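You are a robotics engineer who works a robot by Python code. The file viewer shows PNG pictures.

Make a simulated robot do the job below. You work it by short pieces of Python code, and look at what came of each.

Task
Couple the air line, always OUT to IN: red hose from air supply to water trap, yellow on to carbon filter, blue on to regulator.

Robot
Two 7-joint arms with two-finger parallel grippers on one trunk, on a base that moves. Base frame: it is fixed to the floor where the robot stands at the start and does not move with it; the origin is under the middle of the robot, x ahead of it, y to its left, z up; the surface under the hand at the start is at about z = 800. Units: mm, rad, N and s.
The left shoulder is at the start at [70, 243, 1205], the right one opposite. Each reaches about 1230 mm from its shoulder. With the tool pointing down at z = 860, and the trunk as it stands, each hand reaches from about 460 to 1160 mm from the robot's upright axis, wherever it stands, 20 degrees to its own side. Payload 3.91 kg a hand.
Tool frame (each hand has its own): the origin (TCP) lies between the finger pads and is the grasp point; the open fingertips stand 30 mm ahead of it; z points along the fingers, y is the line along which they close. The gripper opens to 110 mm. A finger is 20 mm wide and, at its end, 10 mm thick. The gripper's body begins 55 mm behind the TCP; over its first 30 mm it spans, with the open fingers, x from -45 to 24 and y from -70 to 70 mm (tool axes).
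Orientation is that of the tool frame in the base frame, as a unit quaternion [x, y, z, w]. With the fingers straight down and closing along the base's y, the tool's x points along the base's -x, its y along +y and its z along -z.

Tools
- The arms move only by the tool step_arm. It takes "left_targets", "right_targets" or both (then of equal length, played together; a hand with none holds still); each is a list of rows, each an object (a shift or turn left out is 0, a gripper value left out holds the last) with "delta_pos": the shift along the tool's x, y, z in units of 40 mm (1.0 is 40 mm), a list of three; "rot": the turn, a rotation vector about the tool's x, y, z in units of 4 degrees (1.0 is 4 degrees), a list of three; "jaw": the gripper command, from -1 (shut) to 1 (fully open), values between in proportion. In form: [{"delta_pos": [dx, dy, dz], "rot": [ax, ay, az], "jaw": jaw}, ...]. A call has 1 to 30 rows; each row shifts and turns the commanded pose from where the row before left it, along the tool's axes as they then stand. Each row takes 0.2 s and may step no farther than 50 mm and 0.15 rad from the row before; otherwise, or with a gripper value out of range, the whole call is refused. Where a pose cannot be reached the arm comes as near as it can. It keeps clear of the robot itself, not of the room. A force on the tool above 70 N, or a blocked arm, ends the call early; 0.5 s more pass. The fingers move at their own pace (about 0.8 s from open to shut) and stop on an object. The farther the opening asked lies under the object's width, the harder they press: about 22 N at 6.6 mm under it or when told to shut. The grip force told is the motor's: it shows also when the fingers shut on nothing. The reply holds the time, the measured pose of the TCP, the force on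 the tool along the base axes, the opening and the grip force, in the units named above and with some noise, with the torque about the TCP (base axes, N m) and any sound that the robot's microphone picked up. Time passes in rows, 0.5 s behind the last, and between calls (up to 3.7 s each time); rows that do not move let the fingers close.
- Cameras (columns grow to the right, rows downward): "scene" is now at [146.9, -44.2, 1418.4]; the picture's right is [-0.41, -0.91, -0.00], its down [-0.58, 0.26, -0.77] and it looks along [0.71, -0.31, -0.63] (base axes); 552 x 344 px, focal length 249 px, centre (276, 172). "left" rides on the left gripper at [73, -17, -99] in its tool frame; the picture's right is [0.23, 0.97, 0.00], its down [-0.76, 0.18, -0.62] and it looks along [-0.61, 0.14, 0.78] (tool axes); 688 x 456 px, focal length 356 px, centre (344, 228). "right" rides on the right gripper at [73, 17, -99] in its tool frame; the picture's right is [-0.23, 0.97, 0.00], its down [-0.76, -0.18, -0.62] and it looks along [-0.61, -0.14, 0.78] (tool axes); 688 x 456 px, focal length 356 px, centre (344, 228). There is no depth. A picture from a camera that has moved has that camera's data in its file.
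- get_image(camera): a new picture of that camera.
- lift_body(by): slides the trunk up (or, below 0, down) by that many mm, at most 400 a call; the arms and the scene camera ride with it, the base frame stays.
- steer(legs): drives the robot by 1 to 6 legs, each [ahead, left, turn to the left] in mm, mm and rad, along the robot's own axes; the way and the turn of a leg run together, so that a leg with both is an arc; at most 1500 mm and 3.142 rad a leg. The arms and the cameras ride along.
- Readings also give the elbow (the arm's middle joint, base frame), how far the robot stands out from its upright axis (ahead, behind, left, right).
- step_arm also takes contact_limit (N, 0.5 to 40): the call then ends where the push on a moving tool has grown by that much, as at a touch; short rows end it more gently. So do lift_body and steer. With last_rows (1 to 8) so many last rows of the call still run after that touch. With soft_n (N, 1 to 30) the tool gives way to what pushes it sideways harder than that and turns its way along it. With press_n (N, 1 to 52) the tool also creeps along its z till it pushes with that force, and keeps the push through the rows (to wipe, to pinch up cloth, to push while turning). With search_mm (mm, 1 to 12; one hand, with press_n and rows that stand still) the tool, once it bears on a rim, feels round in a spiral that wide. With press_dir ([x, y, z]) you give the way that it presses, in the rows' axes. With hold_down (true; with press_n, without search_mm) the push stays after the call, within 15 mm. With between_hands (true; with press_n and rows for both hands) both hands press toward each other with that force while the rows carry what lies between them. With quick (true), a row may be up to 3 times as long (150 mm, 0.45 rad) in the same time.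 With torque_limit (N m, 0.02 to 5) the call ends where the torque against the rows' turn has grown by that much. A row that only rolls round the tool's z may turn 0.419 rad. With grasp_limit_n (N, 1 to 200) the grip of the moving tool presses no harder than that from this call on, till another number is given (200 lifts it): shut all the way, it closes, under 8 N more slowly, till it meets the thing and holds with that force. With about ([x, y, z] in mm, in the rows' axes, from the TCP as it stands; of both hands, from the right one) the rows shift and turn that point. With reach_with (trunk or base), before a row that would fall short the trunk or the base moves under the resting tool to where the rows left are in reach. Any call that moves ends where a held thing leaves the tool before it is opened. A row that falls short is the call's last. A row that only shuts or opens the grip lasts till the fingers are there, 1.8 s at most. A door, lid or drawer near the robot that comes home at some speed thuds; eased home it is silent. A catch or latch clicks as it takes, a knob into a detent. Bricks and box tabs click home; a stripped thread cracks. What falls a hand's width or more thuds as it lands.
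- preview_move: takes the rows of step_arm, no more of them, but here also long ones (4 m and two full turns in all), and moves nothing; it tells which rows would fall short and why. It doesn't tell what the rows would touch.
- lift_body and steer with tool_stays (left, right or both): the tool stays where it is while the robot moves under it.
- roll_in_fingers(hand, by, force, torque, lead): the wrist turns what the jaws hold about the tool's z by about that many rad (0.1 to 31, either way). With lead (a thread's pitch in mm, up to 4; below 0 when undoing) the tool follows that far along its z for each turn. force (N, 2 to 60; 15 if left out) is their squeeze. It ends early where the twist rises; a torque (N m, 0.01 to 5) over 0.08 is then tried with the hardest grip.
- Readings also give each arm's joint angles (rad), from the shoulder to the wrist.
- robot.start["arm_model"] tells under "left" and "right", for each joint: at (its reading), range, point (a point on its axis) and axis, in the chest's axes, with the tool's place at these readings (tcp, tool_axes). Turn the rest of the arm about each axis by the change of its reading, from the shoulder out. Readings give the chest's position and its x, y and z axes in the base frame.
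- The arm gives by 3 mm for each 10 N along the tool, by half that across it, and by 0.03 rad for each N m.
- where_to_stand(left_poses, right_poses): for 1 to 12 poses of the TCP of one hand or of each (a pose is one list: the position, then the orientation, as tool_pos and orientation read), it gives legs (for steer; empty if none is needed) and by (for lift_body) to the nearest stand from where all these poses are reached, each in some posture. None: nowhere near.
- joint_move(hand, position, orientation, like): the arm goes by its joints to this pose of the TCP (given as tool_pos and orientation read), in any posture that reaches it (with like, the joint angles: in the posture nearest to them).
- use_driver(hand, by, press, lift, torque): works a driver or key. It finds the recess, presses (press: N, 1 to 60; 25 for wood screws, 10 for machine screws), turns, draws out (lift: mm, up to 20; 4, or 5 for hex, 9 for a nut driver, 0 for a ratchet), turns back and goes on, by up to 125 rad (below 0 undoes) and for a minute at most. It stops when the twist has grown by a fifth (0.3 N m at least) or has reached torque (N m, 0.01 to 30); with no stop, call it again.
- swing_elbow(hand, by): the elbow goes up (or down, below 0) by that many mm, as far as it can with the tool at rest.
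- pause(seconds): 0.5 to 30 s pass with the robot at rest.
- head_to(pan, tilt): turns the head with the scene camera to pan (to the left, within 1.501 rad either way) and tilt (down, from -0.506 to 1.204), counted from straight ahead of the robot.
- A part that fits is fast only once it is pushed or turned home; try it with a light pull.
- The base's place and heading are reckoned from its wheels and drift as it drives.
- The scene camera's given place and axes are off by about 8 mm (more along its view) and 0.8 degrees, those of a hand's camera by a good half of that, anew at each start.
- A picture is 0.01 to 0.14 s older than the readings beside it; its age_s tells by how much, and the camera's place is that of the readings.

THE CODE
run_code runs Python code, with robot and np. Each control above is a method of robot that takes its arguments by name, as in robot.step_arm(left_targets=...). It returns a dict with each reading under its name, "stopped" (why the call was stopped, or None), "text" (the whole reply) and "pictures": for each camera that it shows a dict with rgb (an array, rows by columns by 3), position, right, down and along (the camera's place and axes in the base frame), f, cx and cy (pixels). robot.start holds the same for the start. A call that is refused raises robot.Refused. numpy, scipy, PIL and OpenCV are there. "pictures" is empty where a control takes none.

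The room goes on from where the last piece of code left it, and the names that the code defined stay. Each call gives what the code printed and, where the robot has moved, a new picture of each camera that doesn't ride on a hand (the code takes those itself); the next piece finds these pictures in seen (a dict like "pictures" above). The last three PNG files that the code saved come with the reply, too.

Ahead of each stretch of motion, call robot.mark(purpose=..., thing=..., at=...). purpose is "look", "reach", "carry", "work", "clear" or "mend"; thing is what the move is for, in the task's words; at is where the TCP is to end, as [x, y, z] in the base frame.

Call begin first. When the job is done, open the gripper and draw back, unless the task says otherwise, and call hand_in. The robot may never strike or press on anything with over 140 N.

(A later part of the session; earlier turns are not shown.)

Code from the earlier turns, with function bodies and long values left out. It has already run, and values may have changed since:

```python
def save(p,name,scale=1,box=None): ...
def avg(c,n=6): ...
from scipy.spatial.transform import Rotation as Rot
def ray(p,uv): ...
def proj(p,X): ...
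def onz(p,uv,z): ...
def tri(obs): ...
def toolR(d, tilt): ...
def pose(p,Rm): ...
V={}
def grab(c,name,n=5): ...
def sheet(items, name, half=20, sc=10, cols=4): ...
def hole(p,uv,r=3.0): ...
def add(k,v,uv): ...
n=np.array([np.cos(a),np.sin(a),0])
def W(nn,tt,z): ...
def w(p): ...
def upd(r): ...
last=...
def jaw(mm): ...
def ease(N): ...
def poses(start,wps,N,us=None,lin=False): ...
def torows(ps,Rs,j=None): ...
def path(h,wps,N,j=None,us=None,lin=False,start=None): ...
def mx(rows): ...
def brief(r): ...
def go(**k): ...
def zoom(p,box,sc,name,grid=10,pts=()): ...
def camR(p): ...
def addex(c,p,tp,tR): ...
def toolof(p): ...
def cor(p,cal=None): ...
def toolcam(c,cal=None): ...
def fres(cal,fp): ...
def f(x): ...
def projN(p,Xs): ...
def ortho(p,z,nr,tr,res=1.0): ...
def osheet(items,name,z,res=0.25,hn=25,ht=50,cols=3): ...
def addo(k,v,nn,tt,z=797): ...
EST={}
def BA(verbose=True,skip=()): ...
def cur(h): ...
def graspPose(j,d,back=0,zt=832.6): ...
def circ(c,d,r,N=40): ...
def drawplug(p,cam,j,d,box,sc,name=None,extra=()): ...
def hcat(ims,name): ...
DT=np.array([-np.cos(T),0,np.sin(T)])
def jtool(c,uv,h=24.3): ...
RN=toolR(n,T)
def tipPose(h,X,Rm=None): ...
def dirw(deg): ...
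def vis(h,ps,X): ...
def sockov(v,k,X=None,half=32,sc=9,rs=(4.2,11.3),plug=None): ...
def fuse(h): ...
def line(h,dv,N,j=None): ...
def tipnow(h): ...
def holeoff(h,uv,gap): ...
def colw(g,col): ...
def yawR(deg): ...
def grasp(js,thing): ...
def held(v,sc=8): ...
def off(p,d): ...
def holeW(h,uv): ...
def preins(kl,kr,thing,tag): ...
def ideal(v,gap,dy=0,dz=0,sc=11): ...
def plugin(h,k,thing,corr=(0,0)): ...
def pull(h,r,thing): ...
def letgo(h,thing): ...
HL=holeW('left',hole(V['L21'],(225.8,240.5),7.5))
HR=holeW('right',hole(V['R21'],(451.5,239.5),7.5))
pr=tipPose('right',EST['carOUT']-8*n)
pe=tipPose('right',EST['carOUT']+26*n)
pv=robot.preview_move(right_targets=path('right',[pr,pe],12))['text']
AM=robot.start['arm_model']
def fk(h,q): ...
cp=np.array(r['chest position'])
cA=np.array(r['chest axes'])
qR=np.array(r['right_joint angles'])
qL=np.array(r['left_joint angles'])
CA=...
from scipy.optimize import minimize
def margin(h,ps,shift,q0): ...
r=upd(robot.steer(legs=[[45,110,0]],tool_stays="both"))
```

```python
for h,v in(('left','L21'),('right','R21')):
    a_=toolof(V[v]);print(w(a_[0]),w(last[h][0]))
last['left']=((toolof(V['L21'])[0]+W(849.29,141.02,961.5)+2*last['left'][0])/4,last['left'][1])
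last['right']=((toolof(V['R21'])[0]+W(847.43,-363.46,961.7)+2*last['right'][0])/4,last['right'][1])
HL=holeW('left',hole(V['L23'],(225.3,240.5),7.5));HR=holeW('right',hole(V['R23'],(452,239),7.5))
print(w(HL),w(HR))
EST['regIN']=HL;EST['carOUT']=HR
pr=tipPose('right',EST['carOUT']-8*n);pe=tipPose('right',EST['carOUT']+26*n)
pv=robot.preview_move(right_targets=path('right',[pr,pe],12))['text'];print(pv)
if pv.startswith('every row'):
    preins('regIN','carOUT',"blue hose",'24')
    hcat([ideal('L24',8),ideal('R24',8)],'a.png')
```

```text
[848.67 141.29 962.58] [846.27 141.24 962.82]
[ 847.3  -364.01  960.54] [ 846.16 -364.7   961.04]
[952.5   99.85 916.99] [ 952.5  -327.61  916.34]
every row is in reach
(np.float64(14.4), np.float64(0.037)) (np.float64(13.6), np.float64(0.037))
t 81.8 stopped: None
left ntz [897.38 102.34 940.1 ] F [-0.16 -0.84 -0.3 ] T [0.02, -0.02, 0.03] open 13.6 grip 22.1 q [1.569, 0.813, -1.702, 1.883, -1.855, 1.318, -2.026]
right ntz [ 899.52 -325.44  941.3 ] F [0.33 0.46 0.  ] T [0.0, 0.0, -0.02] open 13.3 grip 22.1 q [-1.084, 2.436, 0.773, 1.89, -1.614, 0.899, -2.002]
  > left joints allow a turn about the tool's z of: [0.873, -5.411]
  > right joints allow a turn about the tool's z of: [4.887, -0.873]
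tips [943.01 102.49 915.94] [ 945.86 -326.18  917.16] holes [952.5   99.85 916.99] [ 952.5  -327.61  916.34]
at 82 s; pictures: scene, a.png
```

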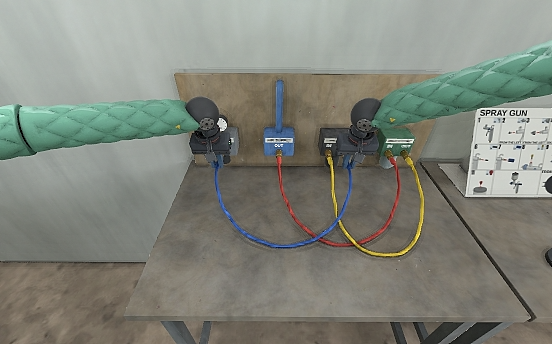

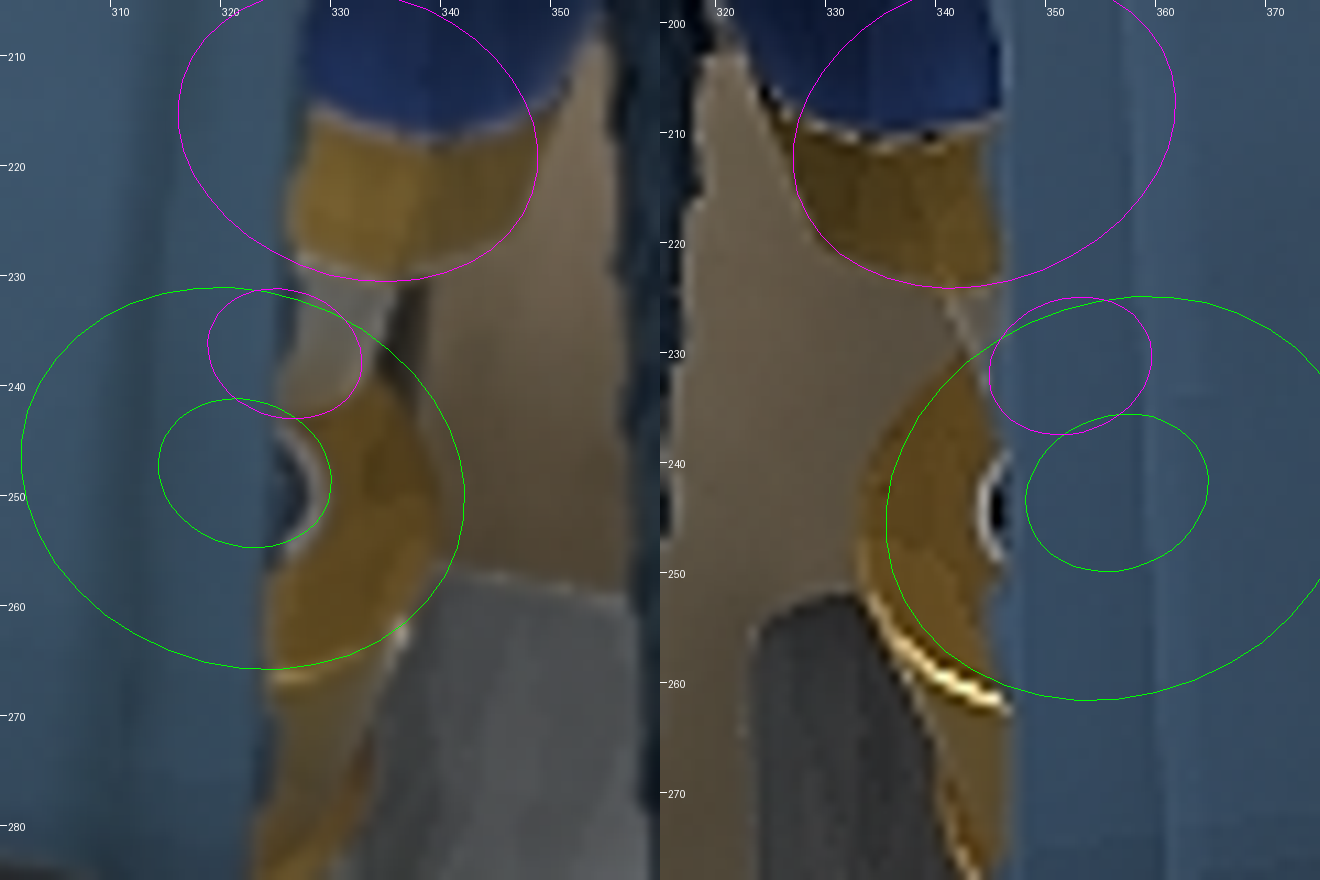

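```python
last['right']=(last['right'][0]-1.0*n,last['right'][1])
ok=plugin('right','carOUT',"blue hose into carbon filter OUT",corr=(-1.3,0.1));print(ok)
grab('right','R25');grab('left','L25');hcat([ideal('L25',8),ideal('R25',-18 if ok else 0)],'a.png')
```

```text
t 83.1 stopped: None
left ntz [897.18 102.3  940.4 ] F [-0.69  0.49 -0.4 ] T [0.01, -0.01, 0.02] open 13.6 grip 21.3 q [1.569, 0.813, -1.702, 1.883, -1.855, 1.318, -2.026]
right ntz [ 910.93 -328.04  939.8 ] F [-3.82 -1.37  1.6 ] T [-0.04, 0.04, -0.04] open 13.3 grip 22.4 q [-1.091, 2.447, 0.778, 1.859, -1.592, 0.897, -2.032]
  > right joints allow a turn about the tool's z of: [5.061, -0.873]
tip [ 957.25 -327.6   916.05]
t 84.7 stopped: None
left ntz [897.44 102.55 940.2 ] F [0.54 1.01 0.2 ] T [0.01, -0.02, -0.01] open 13.6 grip 21.9 q [1.566, 0.81, -1.702, 1.876, -1.854, 1.316, -2.03]
right ntz [ 926.1  -328.36  941.2 ] F [-25.26   1.12   1.6 ] T [0.12, 0.58, 0.01] open 13.8 grip 22.2 q [-1.108, 2.466, 0.787, 1.803, -1.538, 0.904, -2.089]
  > right joints allow a turn about the tool's z of: [5.061, -0.873]
  > heard: snap
tip [ 972.38 -327.57  916.03]
t 85.7 stopped: None
left ntz [897.9  103.44 941.  ] F [ 0.35 -0.24 -0.2 ] T [0.0, 0.01, 0.0] open 13.6 grip 21.8 q [1.567, 0.815, -1.702, 1.885, -1.859, 1.316, -2.025]
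right ntz [ 925.52 -326.74  941.1 ] F [14.64  1.01 -0.6 ] T [-0.02, -0.22, -0.03] open 13.8 grip 22.1 q [-1.103, 2.454, 0.785, 1.834, -1.597, 0.892, -2.04]
  > right joints allow a turn about the tool's z of: [5.061, -0.873]
tip [ 971.89 -327.    917.1 ]
True
at 86 s; pictures: scene, a.png
```

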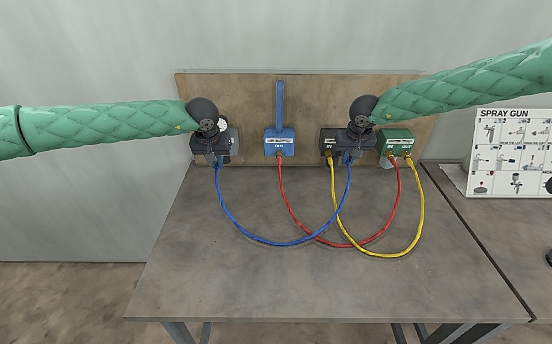

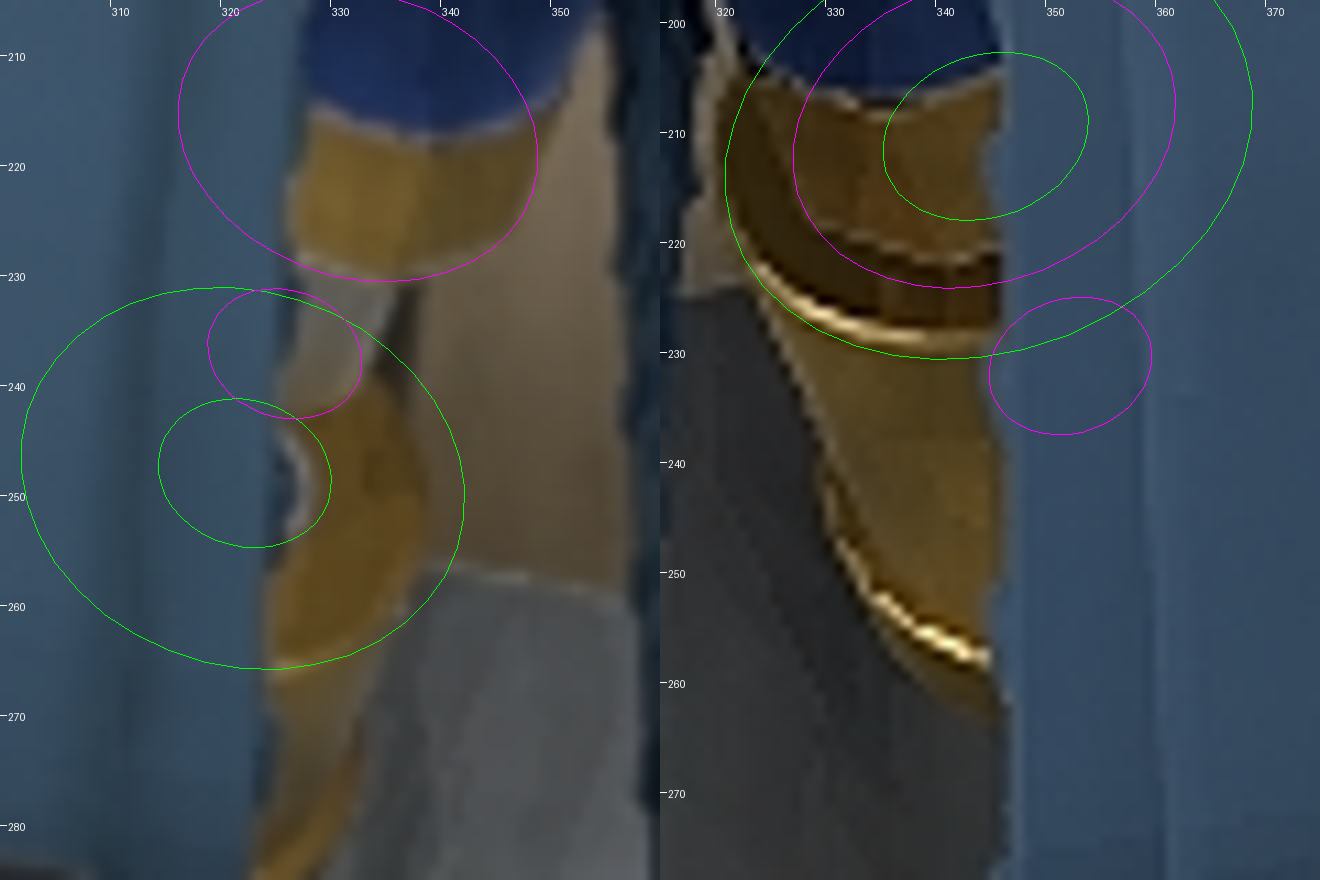

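```python
letgo('right',"blue hose");fuse('left')
ok=plugin('left','regIN',"blue hose into regulator IN",corr=(-1.1,0.5));print(ok)
grab('right','R26');grab('left','L26');hcat([ideal('L26',-18 if ok else 0),ideal('R26',-18)],'a.png')
```

```text
t 86.7 stopped: None
left ntz [897.89 101.71 939.8 ] F [ 0.25 -0.87  0.  ] T [-0.01, -0.01, -0.01] open 13.6 grip 22.4 q [1.566, 0.813, -1.703, 1.881, -1.857, 1.316, -2.026]
right ntz [ 923.53 -327.59  940.2 ] F [0.74 0.43 0.2 ] T [-0.02, -0.03, 0.0] open 33.7 grip 0.1 q [-1.107, 2.454, 0.787, 1.831, -1.585, 0.895, -2.049]
  > right joints allow a turn about the tool's z of: [5.061, -0.873]
t 87.9 stopped: None
left ntz [911.01 101.54 942.1 ] F [-5.8   0.11  2.6 ] T [0.02, 0.07, 0.01] open 13.6 grip 22.0 q [1.566, 0.796, -1.698, 1.847, -1.847, 1.314, -2.047]
right ntz [ 922.17 -327.31  940.5 ] F [-0.34 -0.36 -0.1 ] T [0.01, 0.01, -0.01] open 33.7 grip 0.0 q [-1.107, 2.456, 0.787, 1.829, -1.585, 0.895, -2.049]
  > left joints allow a turn about the tool's z of: [0.873, -5.236]
tip [956.43 101.74 917.02]
t 89.4 stopped: None
left ntz [926.15 101.42 941.8 ] F [-31.23   1.61   0.9 ] T [0.2, 0.81, 0.04] open 14.0 grip 22.2 q [1.562, 0.77, -1.693, 1.785, -1.81, 1.326, -2.089]
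right ntz [ 919.95 -327.39  941.5 ] F [-0.46 -0.28 -0.6 ] T [-0.02, -0.01, 0.0] open 33.7 grip 0.1 q [-1.11, 2.457, 0.787, 1.824, -1.581, 0.895, -2.053]
  > left joints allow a turn about the tool's z of: [0.873, -5.236]
  > heard: snap
tip [970.94 101.18 915.52]
t 90.5 stopped: None
left ntz [925.24 101.97 942.3 ] F [ 5.7  -1.25  1.9 ] T [-0.04, -0.01, -0.01] open 13.7 grip 22.1 q [1.56, 0.785, -1.691, 1.817, -1.847, 1.311, -2.065]
right ntz [ 922.19 -328.02  939.4 ] F [-0.09  0.49 -0.1 ] T [-0.01, 0.0, 0.01] open 33.7 grip 0.1 q [-1.105, 2.454, 0.787, 1.833, -1.585, 0.897, -2.047]
  > left joints allow a turn about the tool's z of: [0.873, -5.236]
tip [971.32 101.56 917.31]
True
at 91 s; pictures: scene, a.png
```

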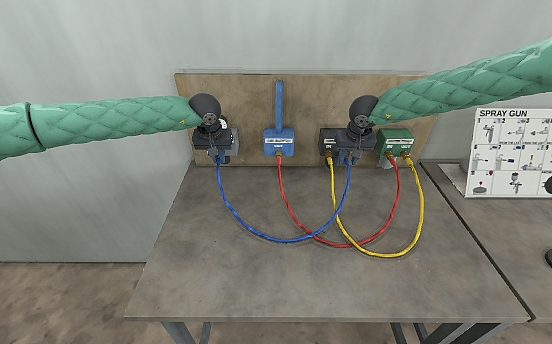

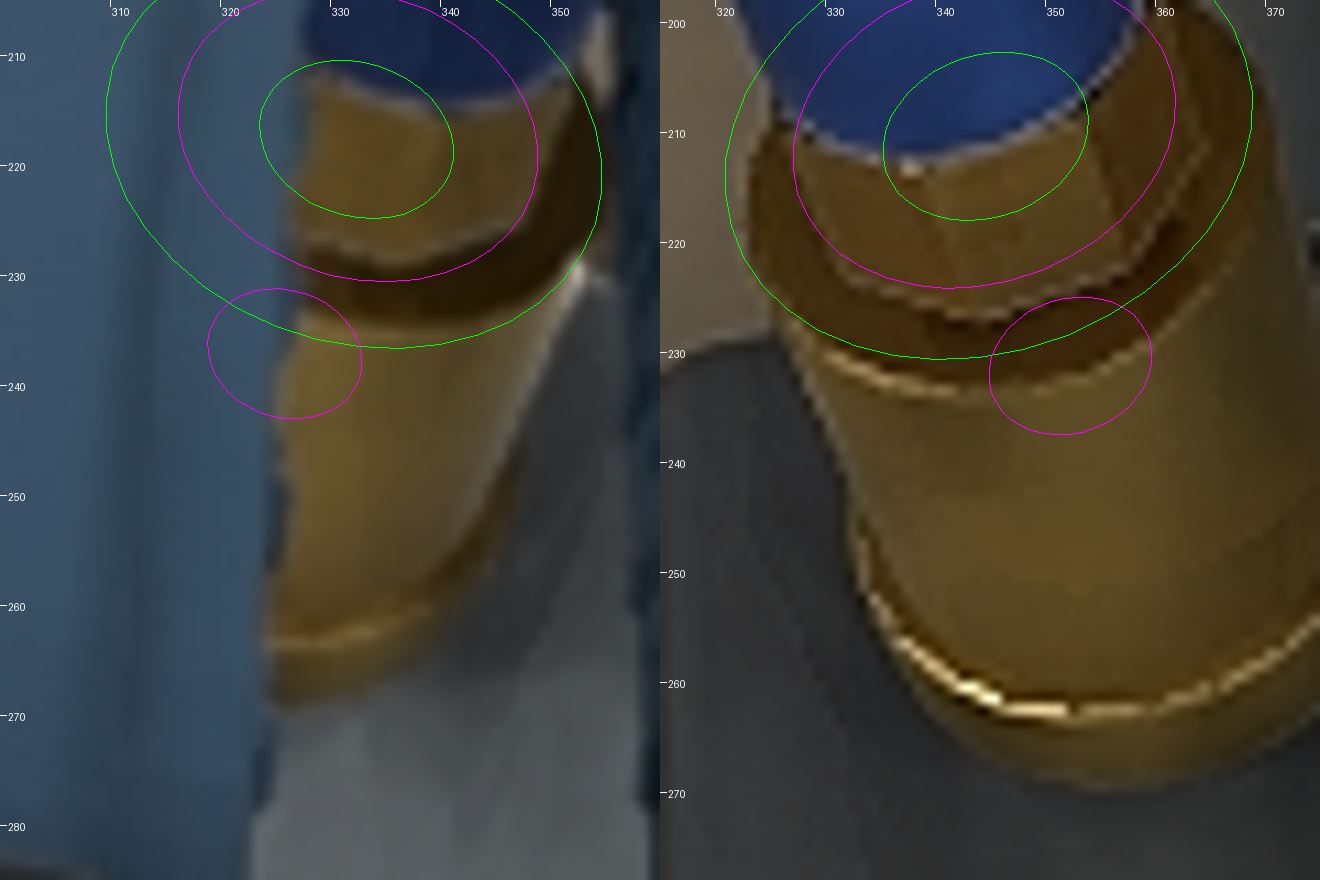

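```python
letgo('left',"blue hose");fuse('left');fuse('right')
l0=last['left'];r0=last['right']
wl=[(l0[0]+W(-20,0,45),RN),(W(720,190,1090),RN)]
wr=[(r0[0]+W(-20,0,45),RN),(W(720,-560,1090),RN)]
us=[0,0.2,1]
js=[None]*4+[1.0]*9
lr=path('left',wl,13,js,us=us);rr=path('right',wr,13,js,us=us);print(mx(lr),mx(rr))
pv=robot.preview_move(left_targets=lr,right_targets=rr)['text'];print(pv)
if pv.startswith('every row'):
    robot.mark(purpose="clear",thing="blue hose",at=[float(x) for x in wl[-1][0]])
    r=go(left_targets=lr,right_targets=rr)
    grab('scene','S27');grab('left','L27');grab('right','R27')
    save(V['S27'],'s.png',5,(170,70,470,290));save(V['L27'],'l.png',2);save(V['R27'],'r.png',2)
```

```text
t 91.4 stopped: None
left ntz [924.9  101.61 942.4 ] F [-0.87  0.36 -0.6 ] T [0.04, -0.01, 0.02] open 33.8 grip 0.1 q [1.56, 0.784, -1.691, 1.815, -1.845, 1.311, -2.066]
right ntz [ 922.01 -327.55  939.3 ] F [-0.51  0.01 -0.6 ] T [0.0, 0.03, 0.01] open 33.7 grip 0.0 q [-1.107, 2.454, 0.787, 1.831, -1.585, 0.897, -2.049]
  > left joints allow a turn about the tool's z of: [0.873, -5.236]
(np.float64(34.3), np.float64(0.002)) (np.float64(50.7), np.float64(0.001))
every row is in reach
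Traceback (most recent call last):
  File "code47", line 12, in <module>
    r=go(left_targets=lr,right_targets=rr)
  File "code7", line 50, in go
    r=upd(robot.step_arm(**k));brief(r);return r
          ~~~~~~~~~~~~~~^^^^^
Refused: row 9 steps farther than a row can; nothing moved
at 91 s; pictures: scene
```

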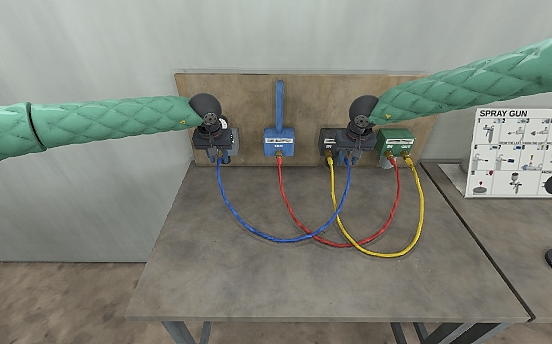

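```python
js=[None]*5+[1.0]*10
lr=path('left',wl,15,js,us=us);rr=path('right',wr,15,js,us=us);print(mx(lr),mx(rr))
robot.mark(purpose="clear",thing="blue hose",at=[float(x) for x in wl[-1][0]])
r=go(left_targets=lr,right_targets=rr)
grab('scene','S27');grab('left','L27');grab('right','R27')
save(V['S27'],'s.png',5,(170,70,470,290));save(V['L27'],'l.png',2);save(V['R27'],'r.png',2)
```

```text
(np.float64(31.1), np.float64(0.002)) (np.float64(46.9), np.float64(0.001))
t 95.6 stopped: None
left ntz [ 718.43  190.67 1088.6 ] F [-0.38 -0.17  0.1 ] T [-0.03, 0.0, -0.01] open 110.0 grip 0.1 q [1.738, 1.148, -1.597, 2.292, -1.682, 1.51, -1.998]
right ntz [ 720.86 -558.96 1091.3 ] F [ 0.08  0.12 -0.5 ] T [-0.01, 0.0, -0.02] open 110.1 grip 0.0 q [-0.567, 1.761, 0.639, 2.19, -1.592, 1.328, -2.386]
  > left joints allow a turn about the tool's z of: [0.873, -4.887]
  > right joints allow a turn about the tool's z of: [5.236, -0.524]
at 96 s; pictures: scene, s.png, l.png, r.png
```

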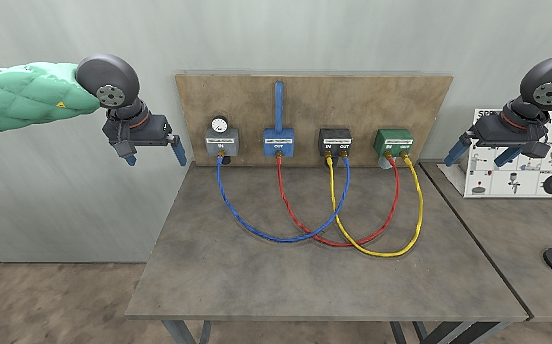

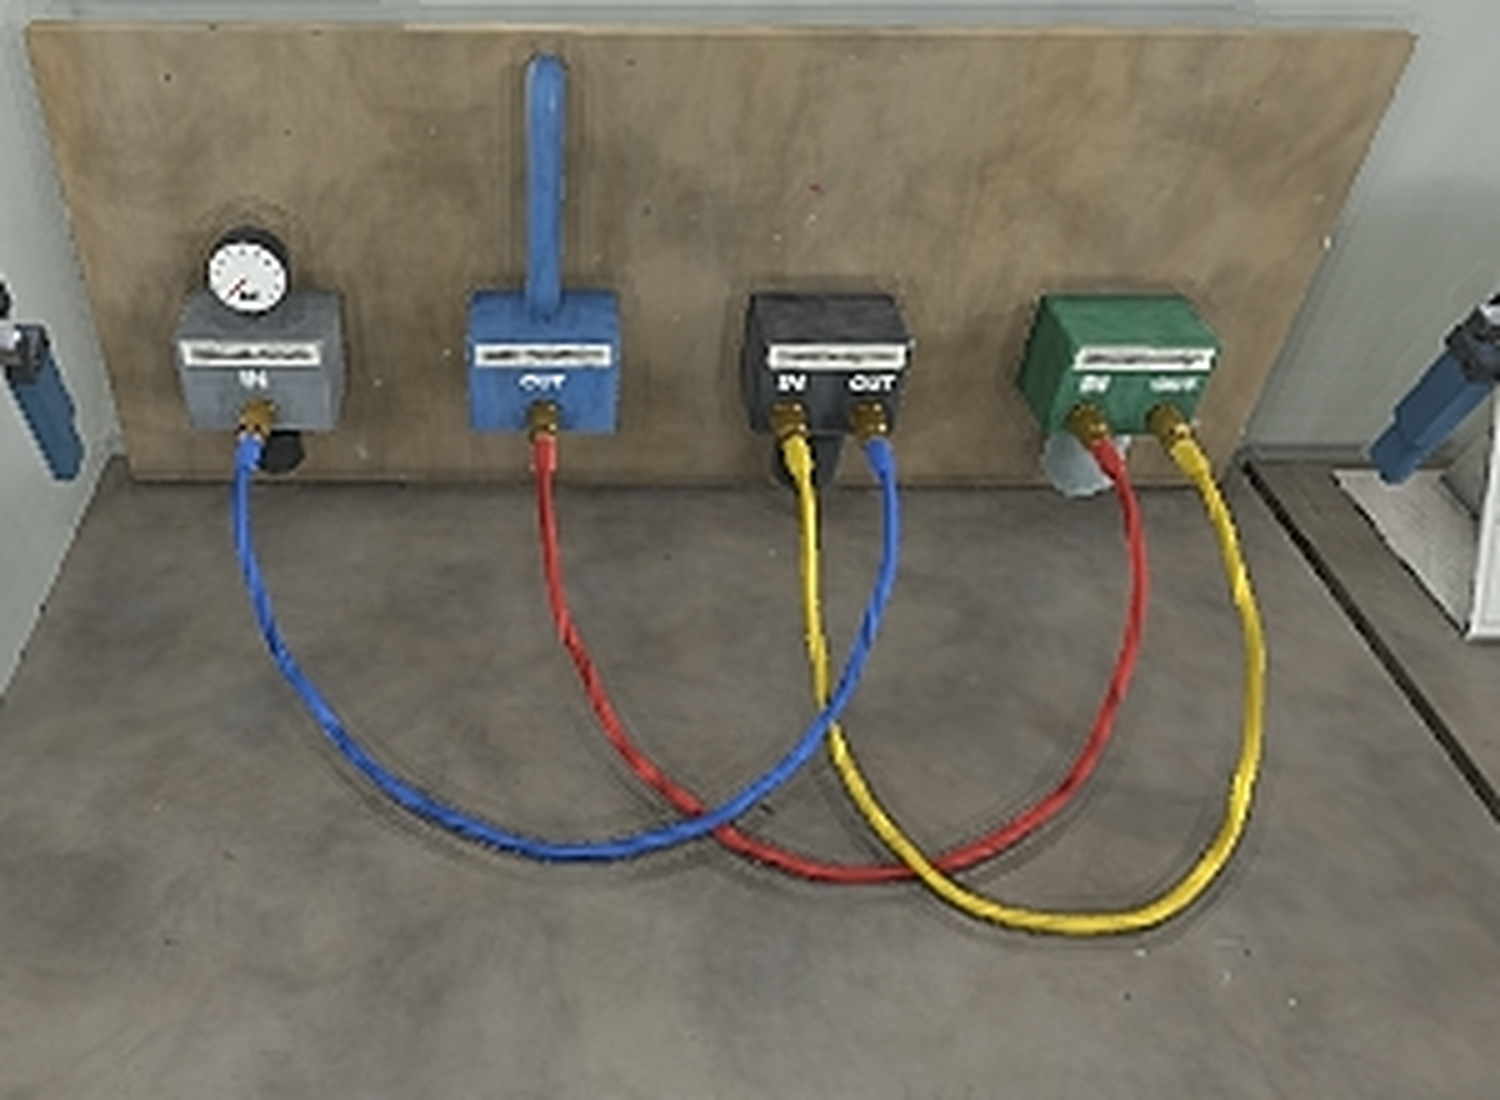

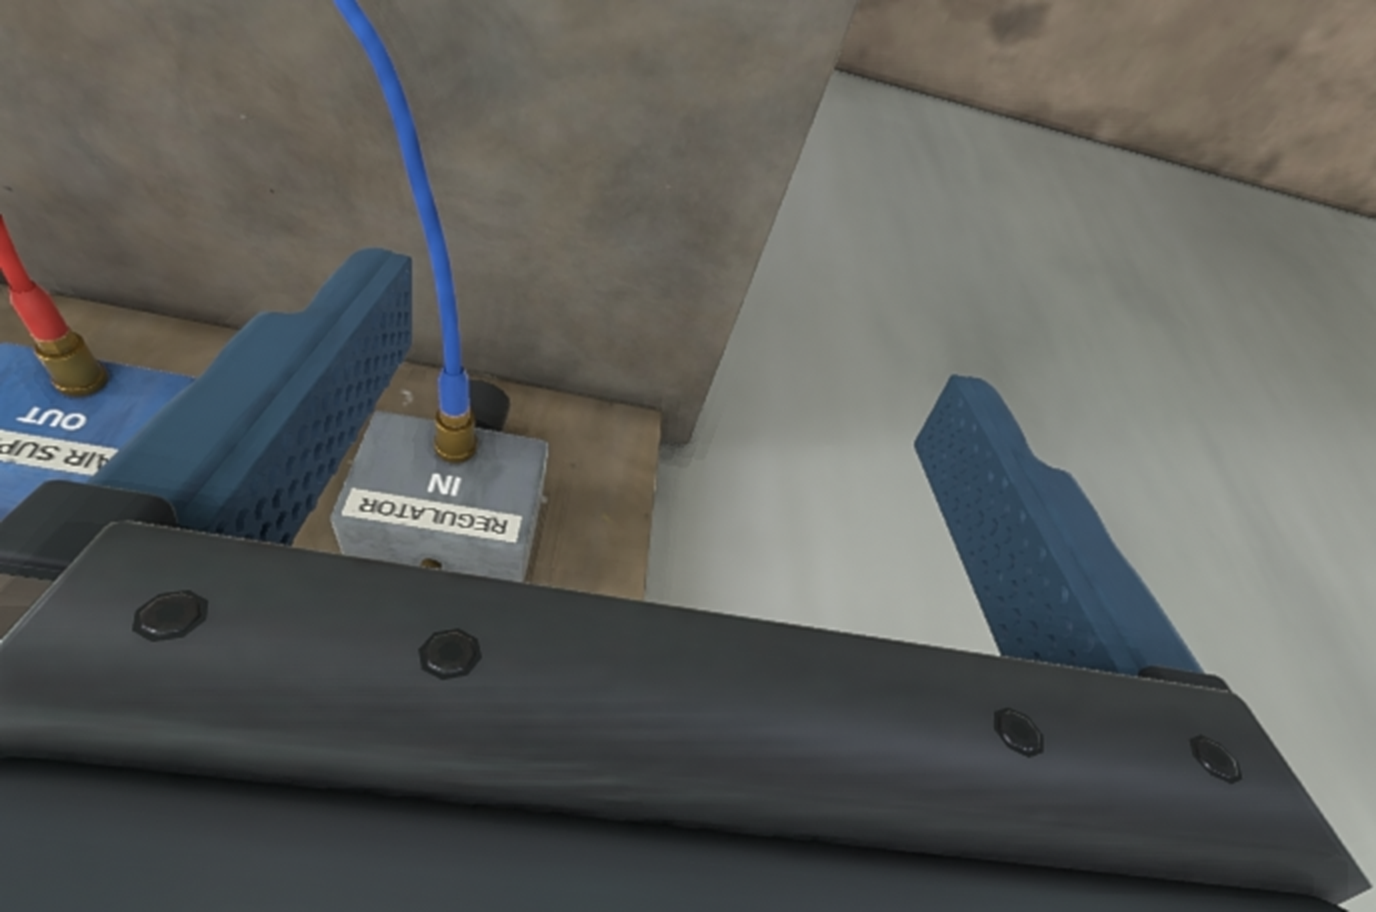

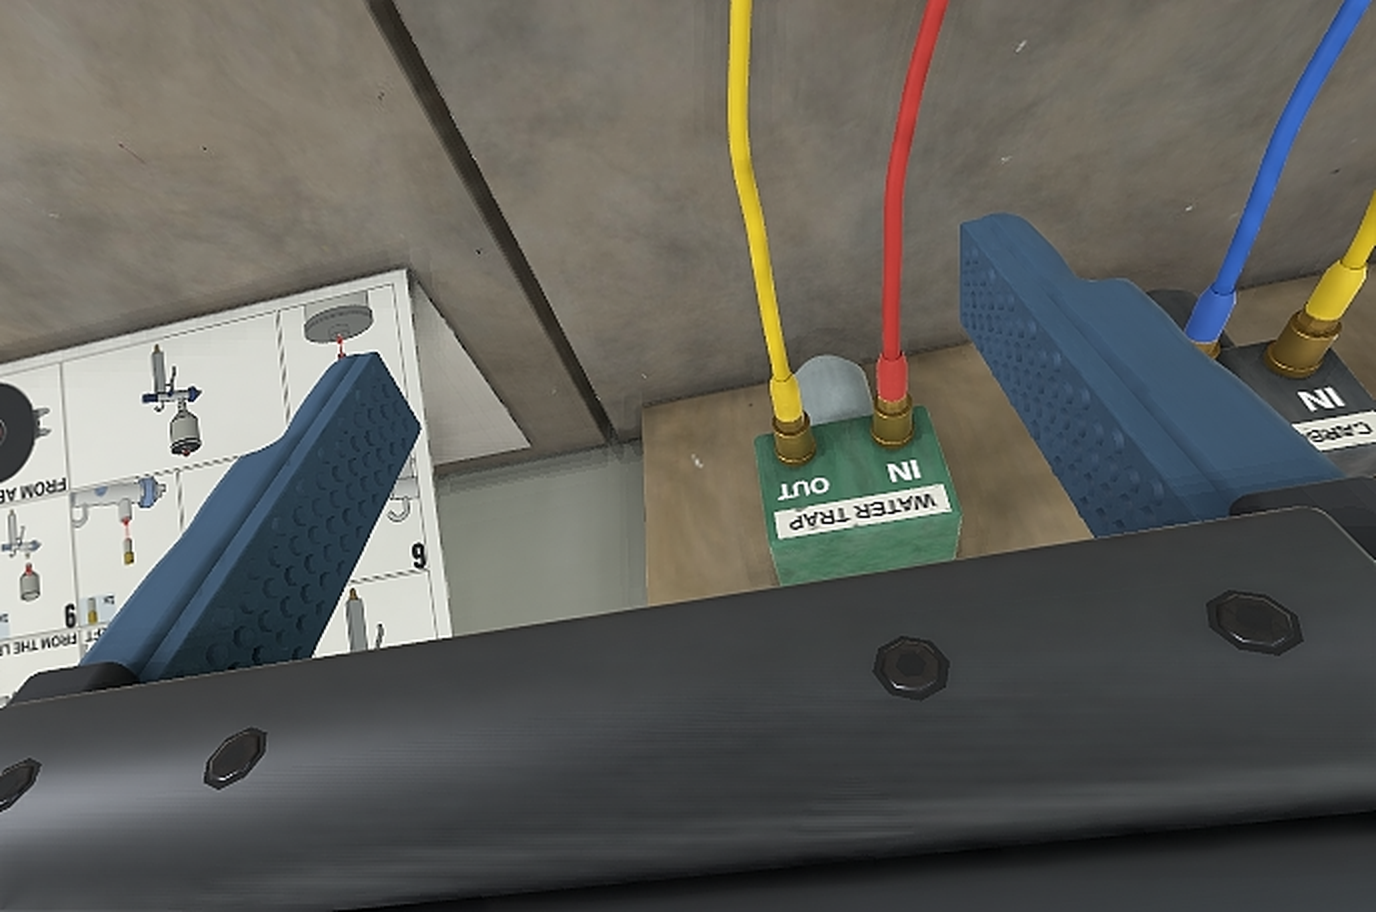

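Request:
hand_in()

```text
Handed in.
```

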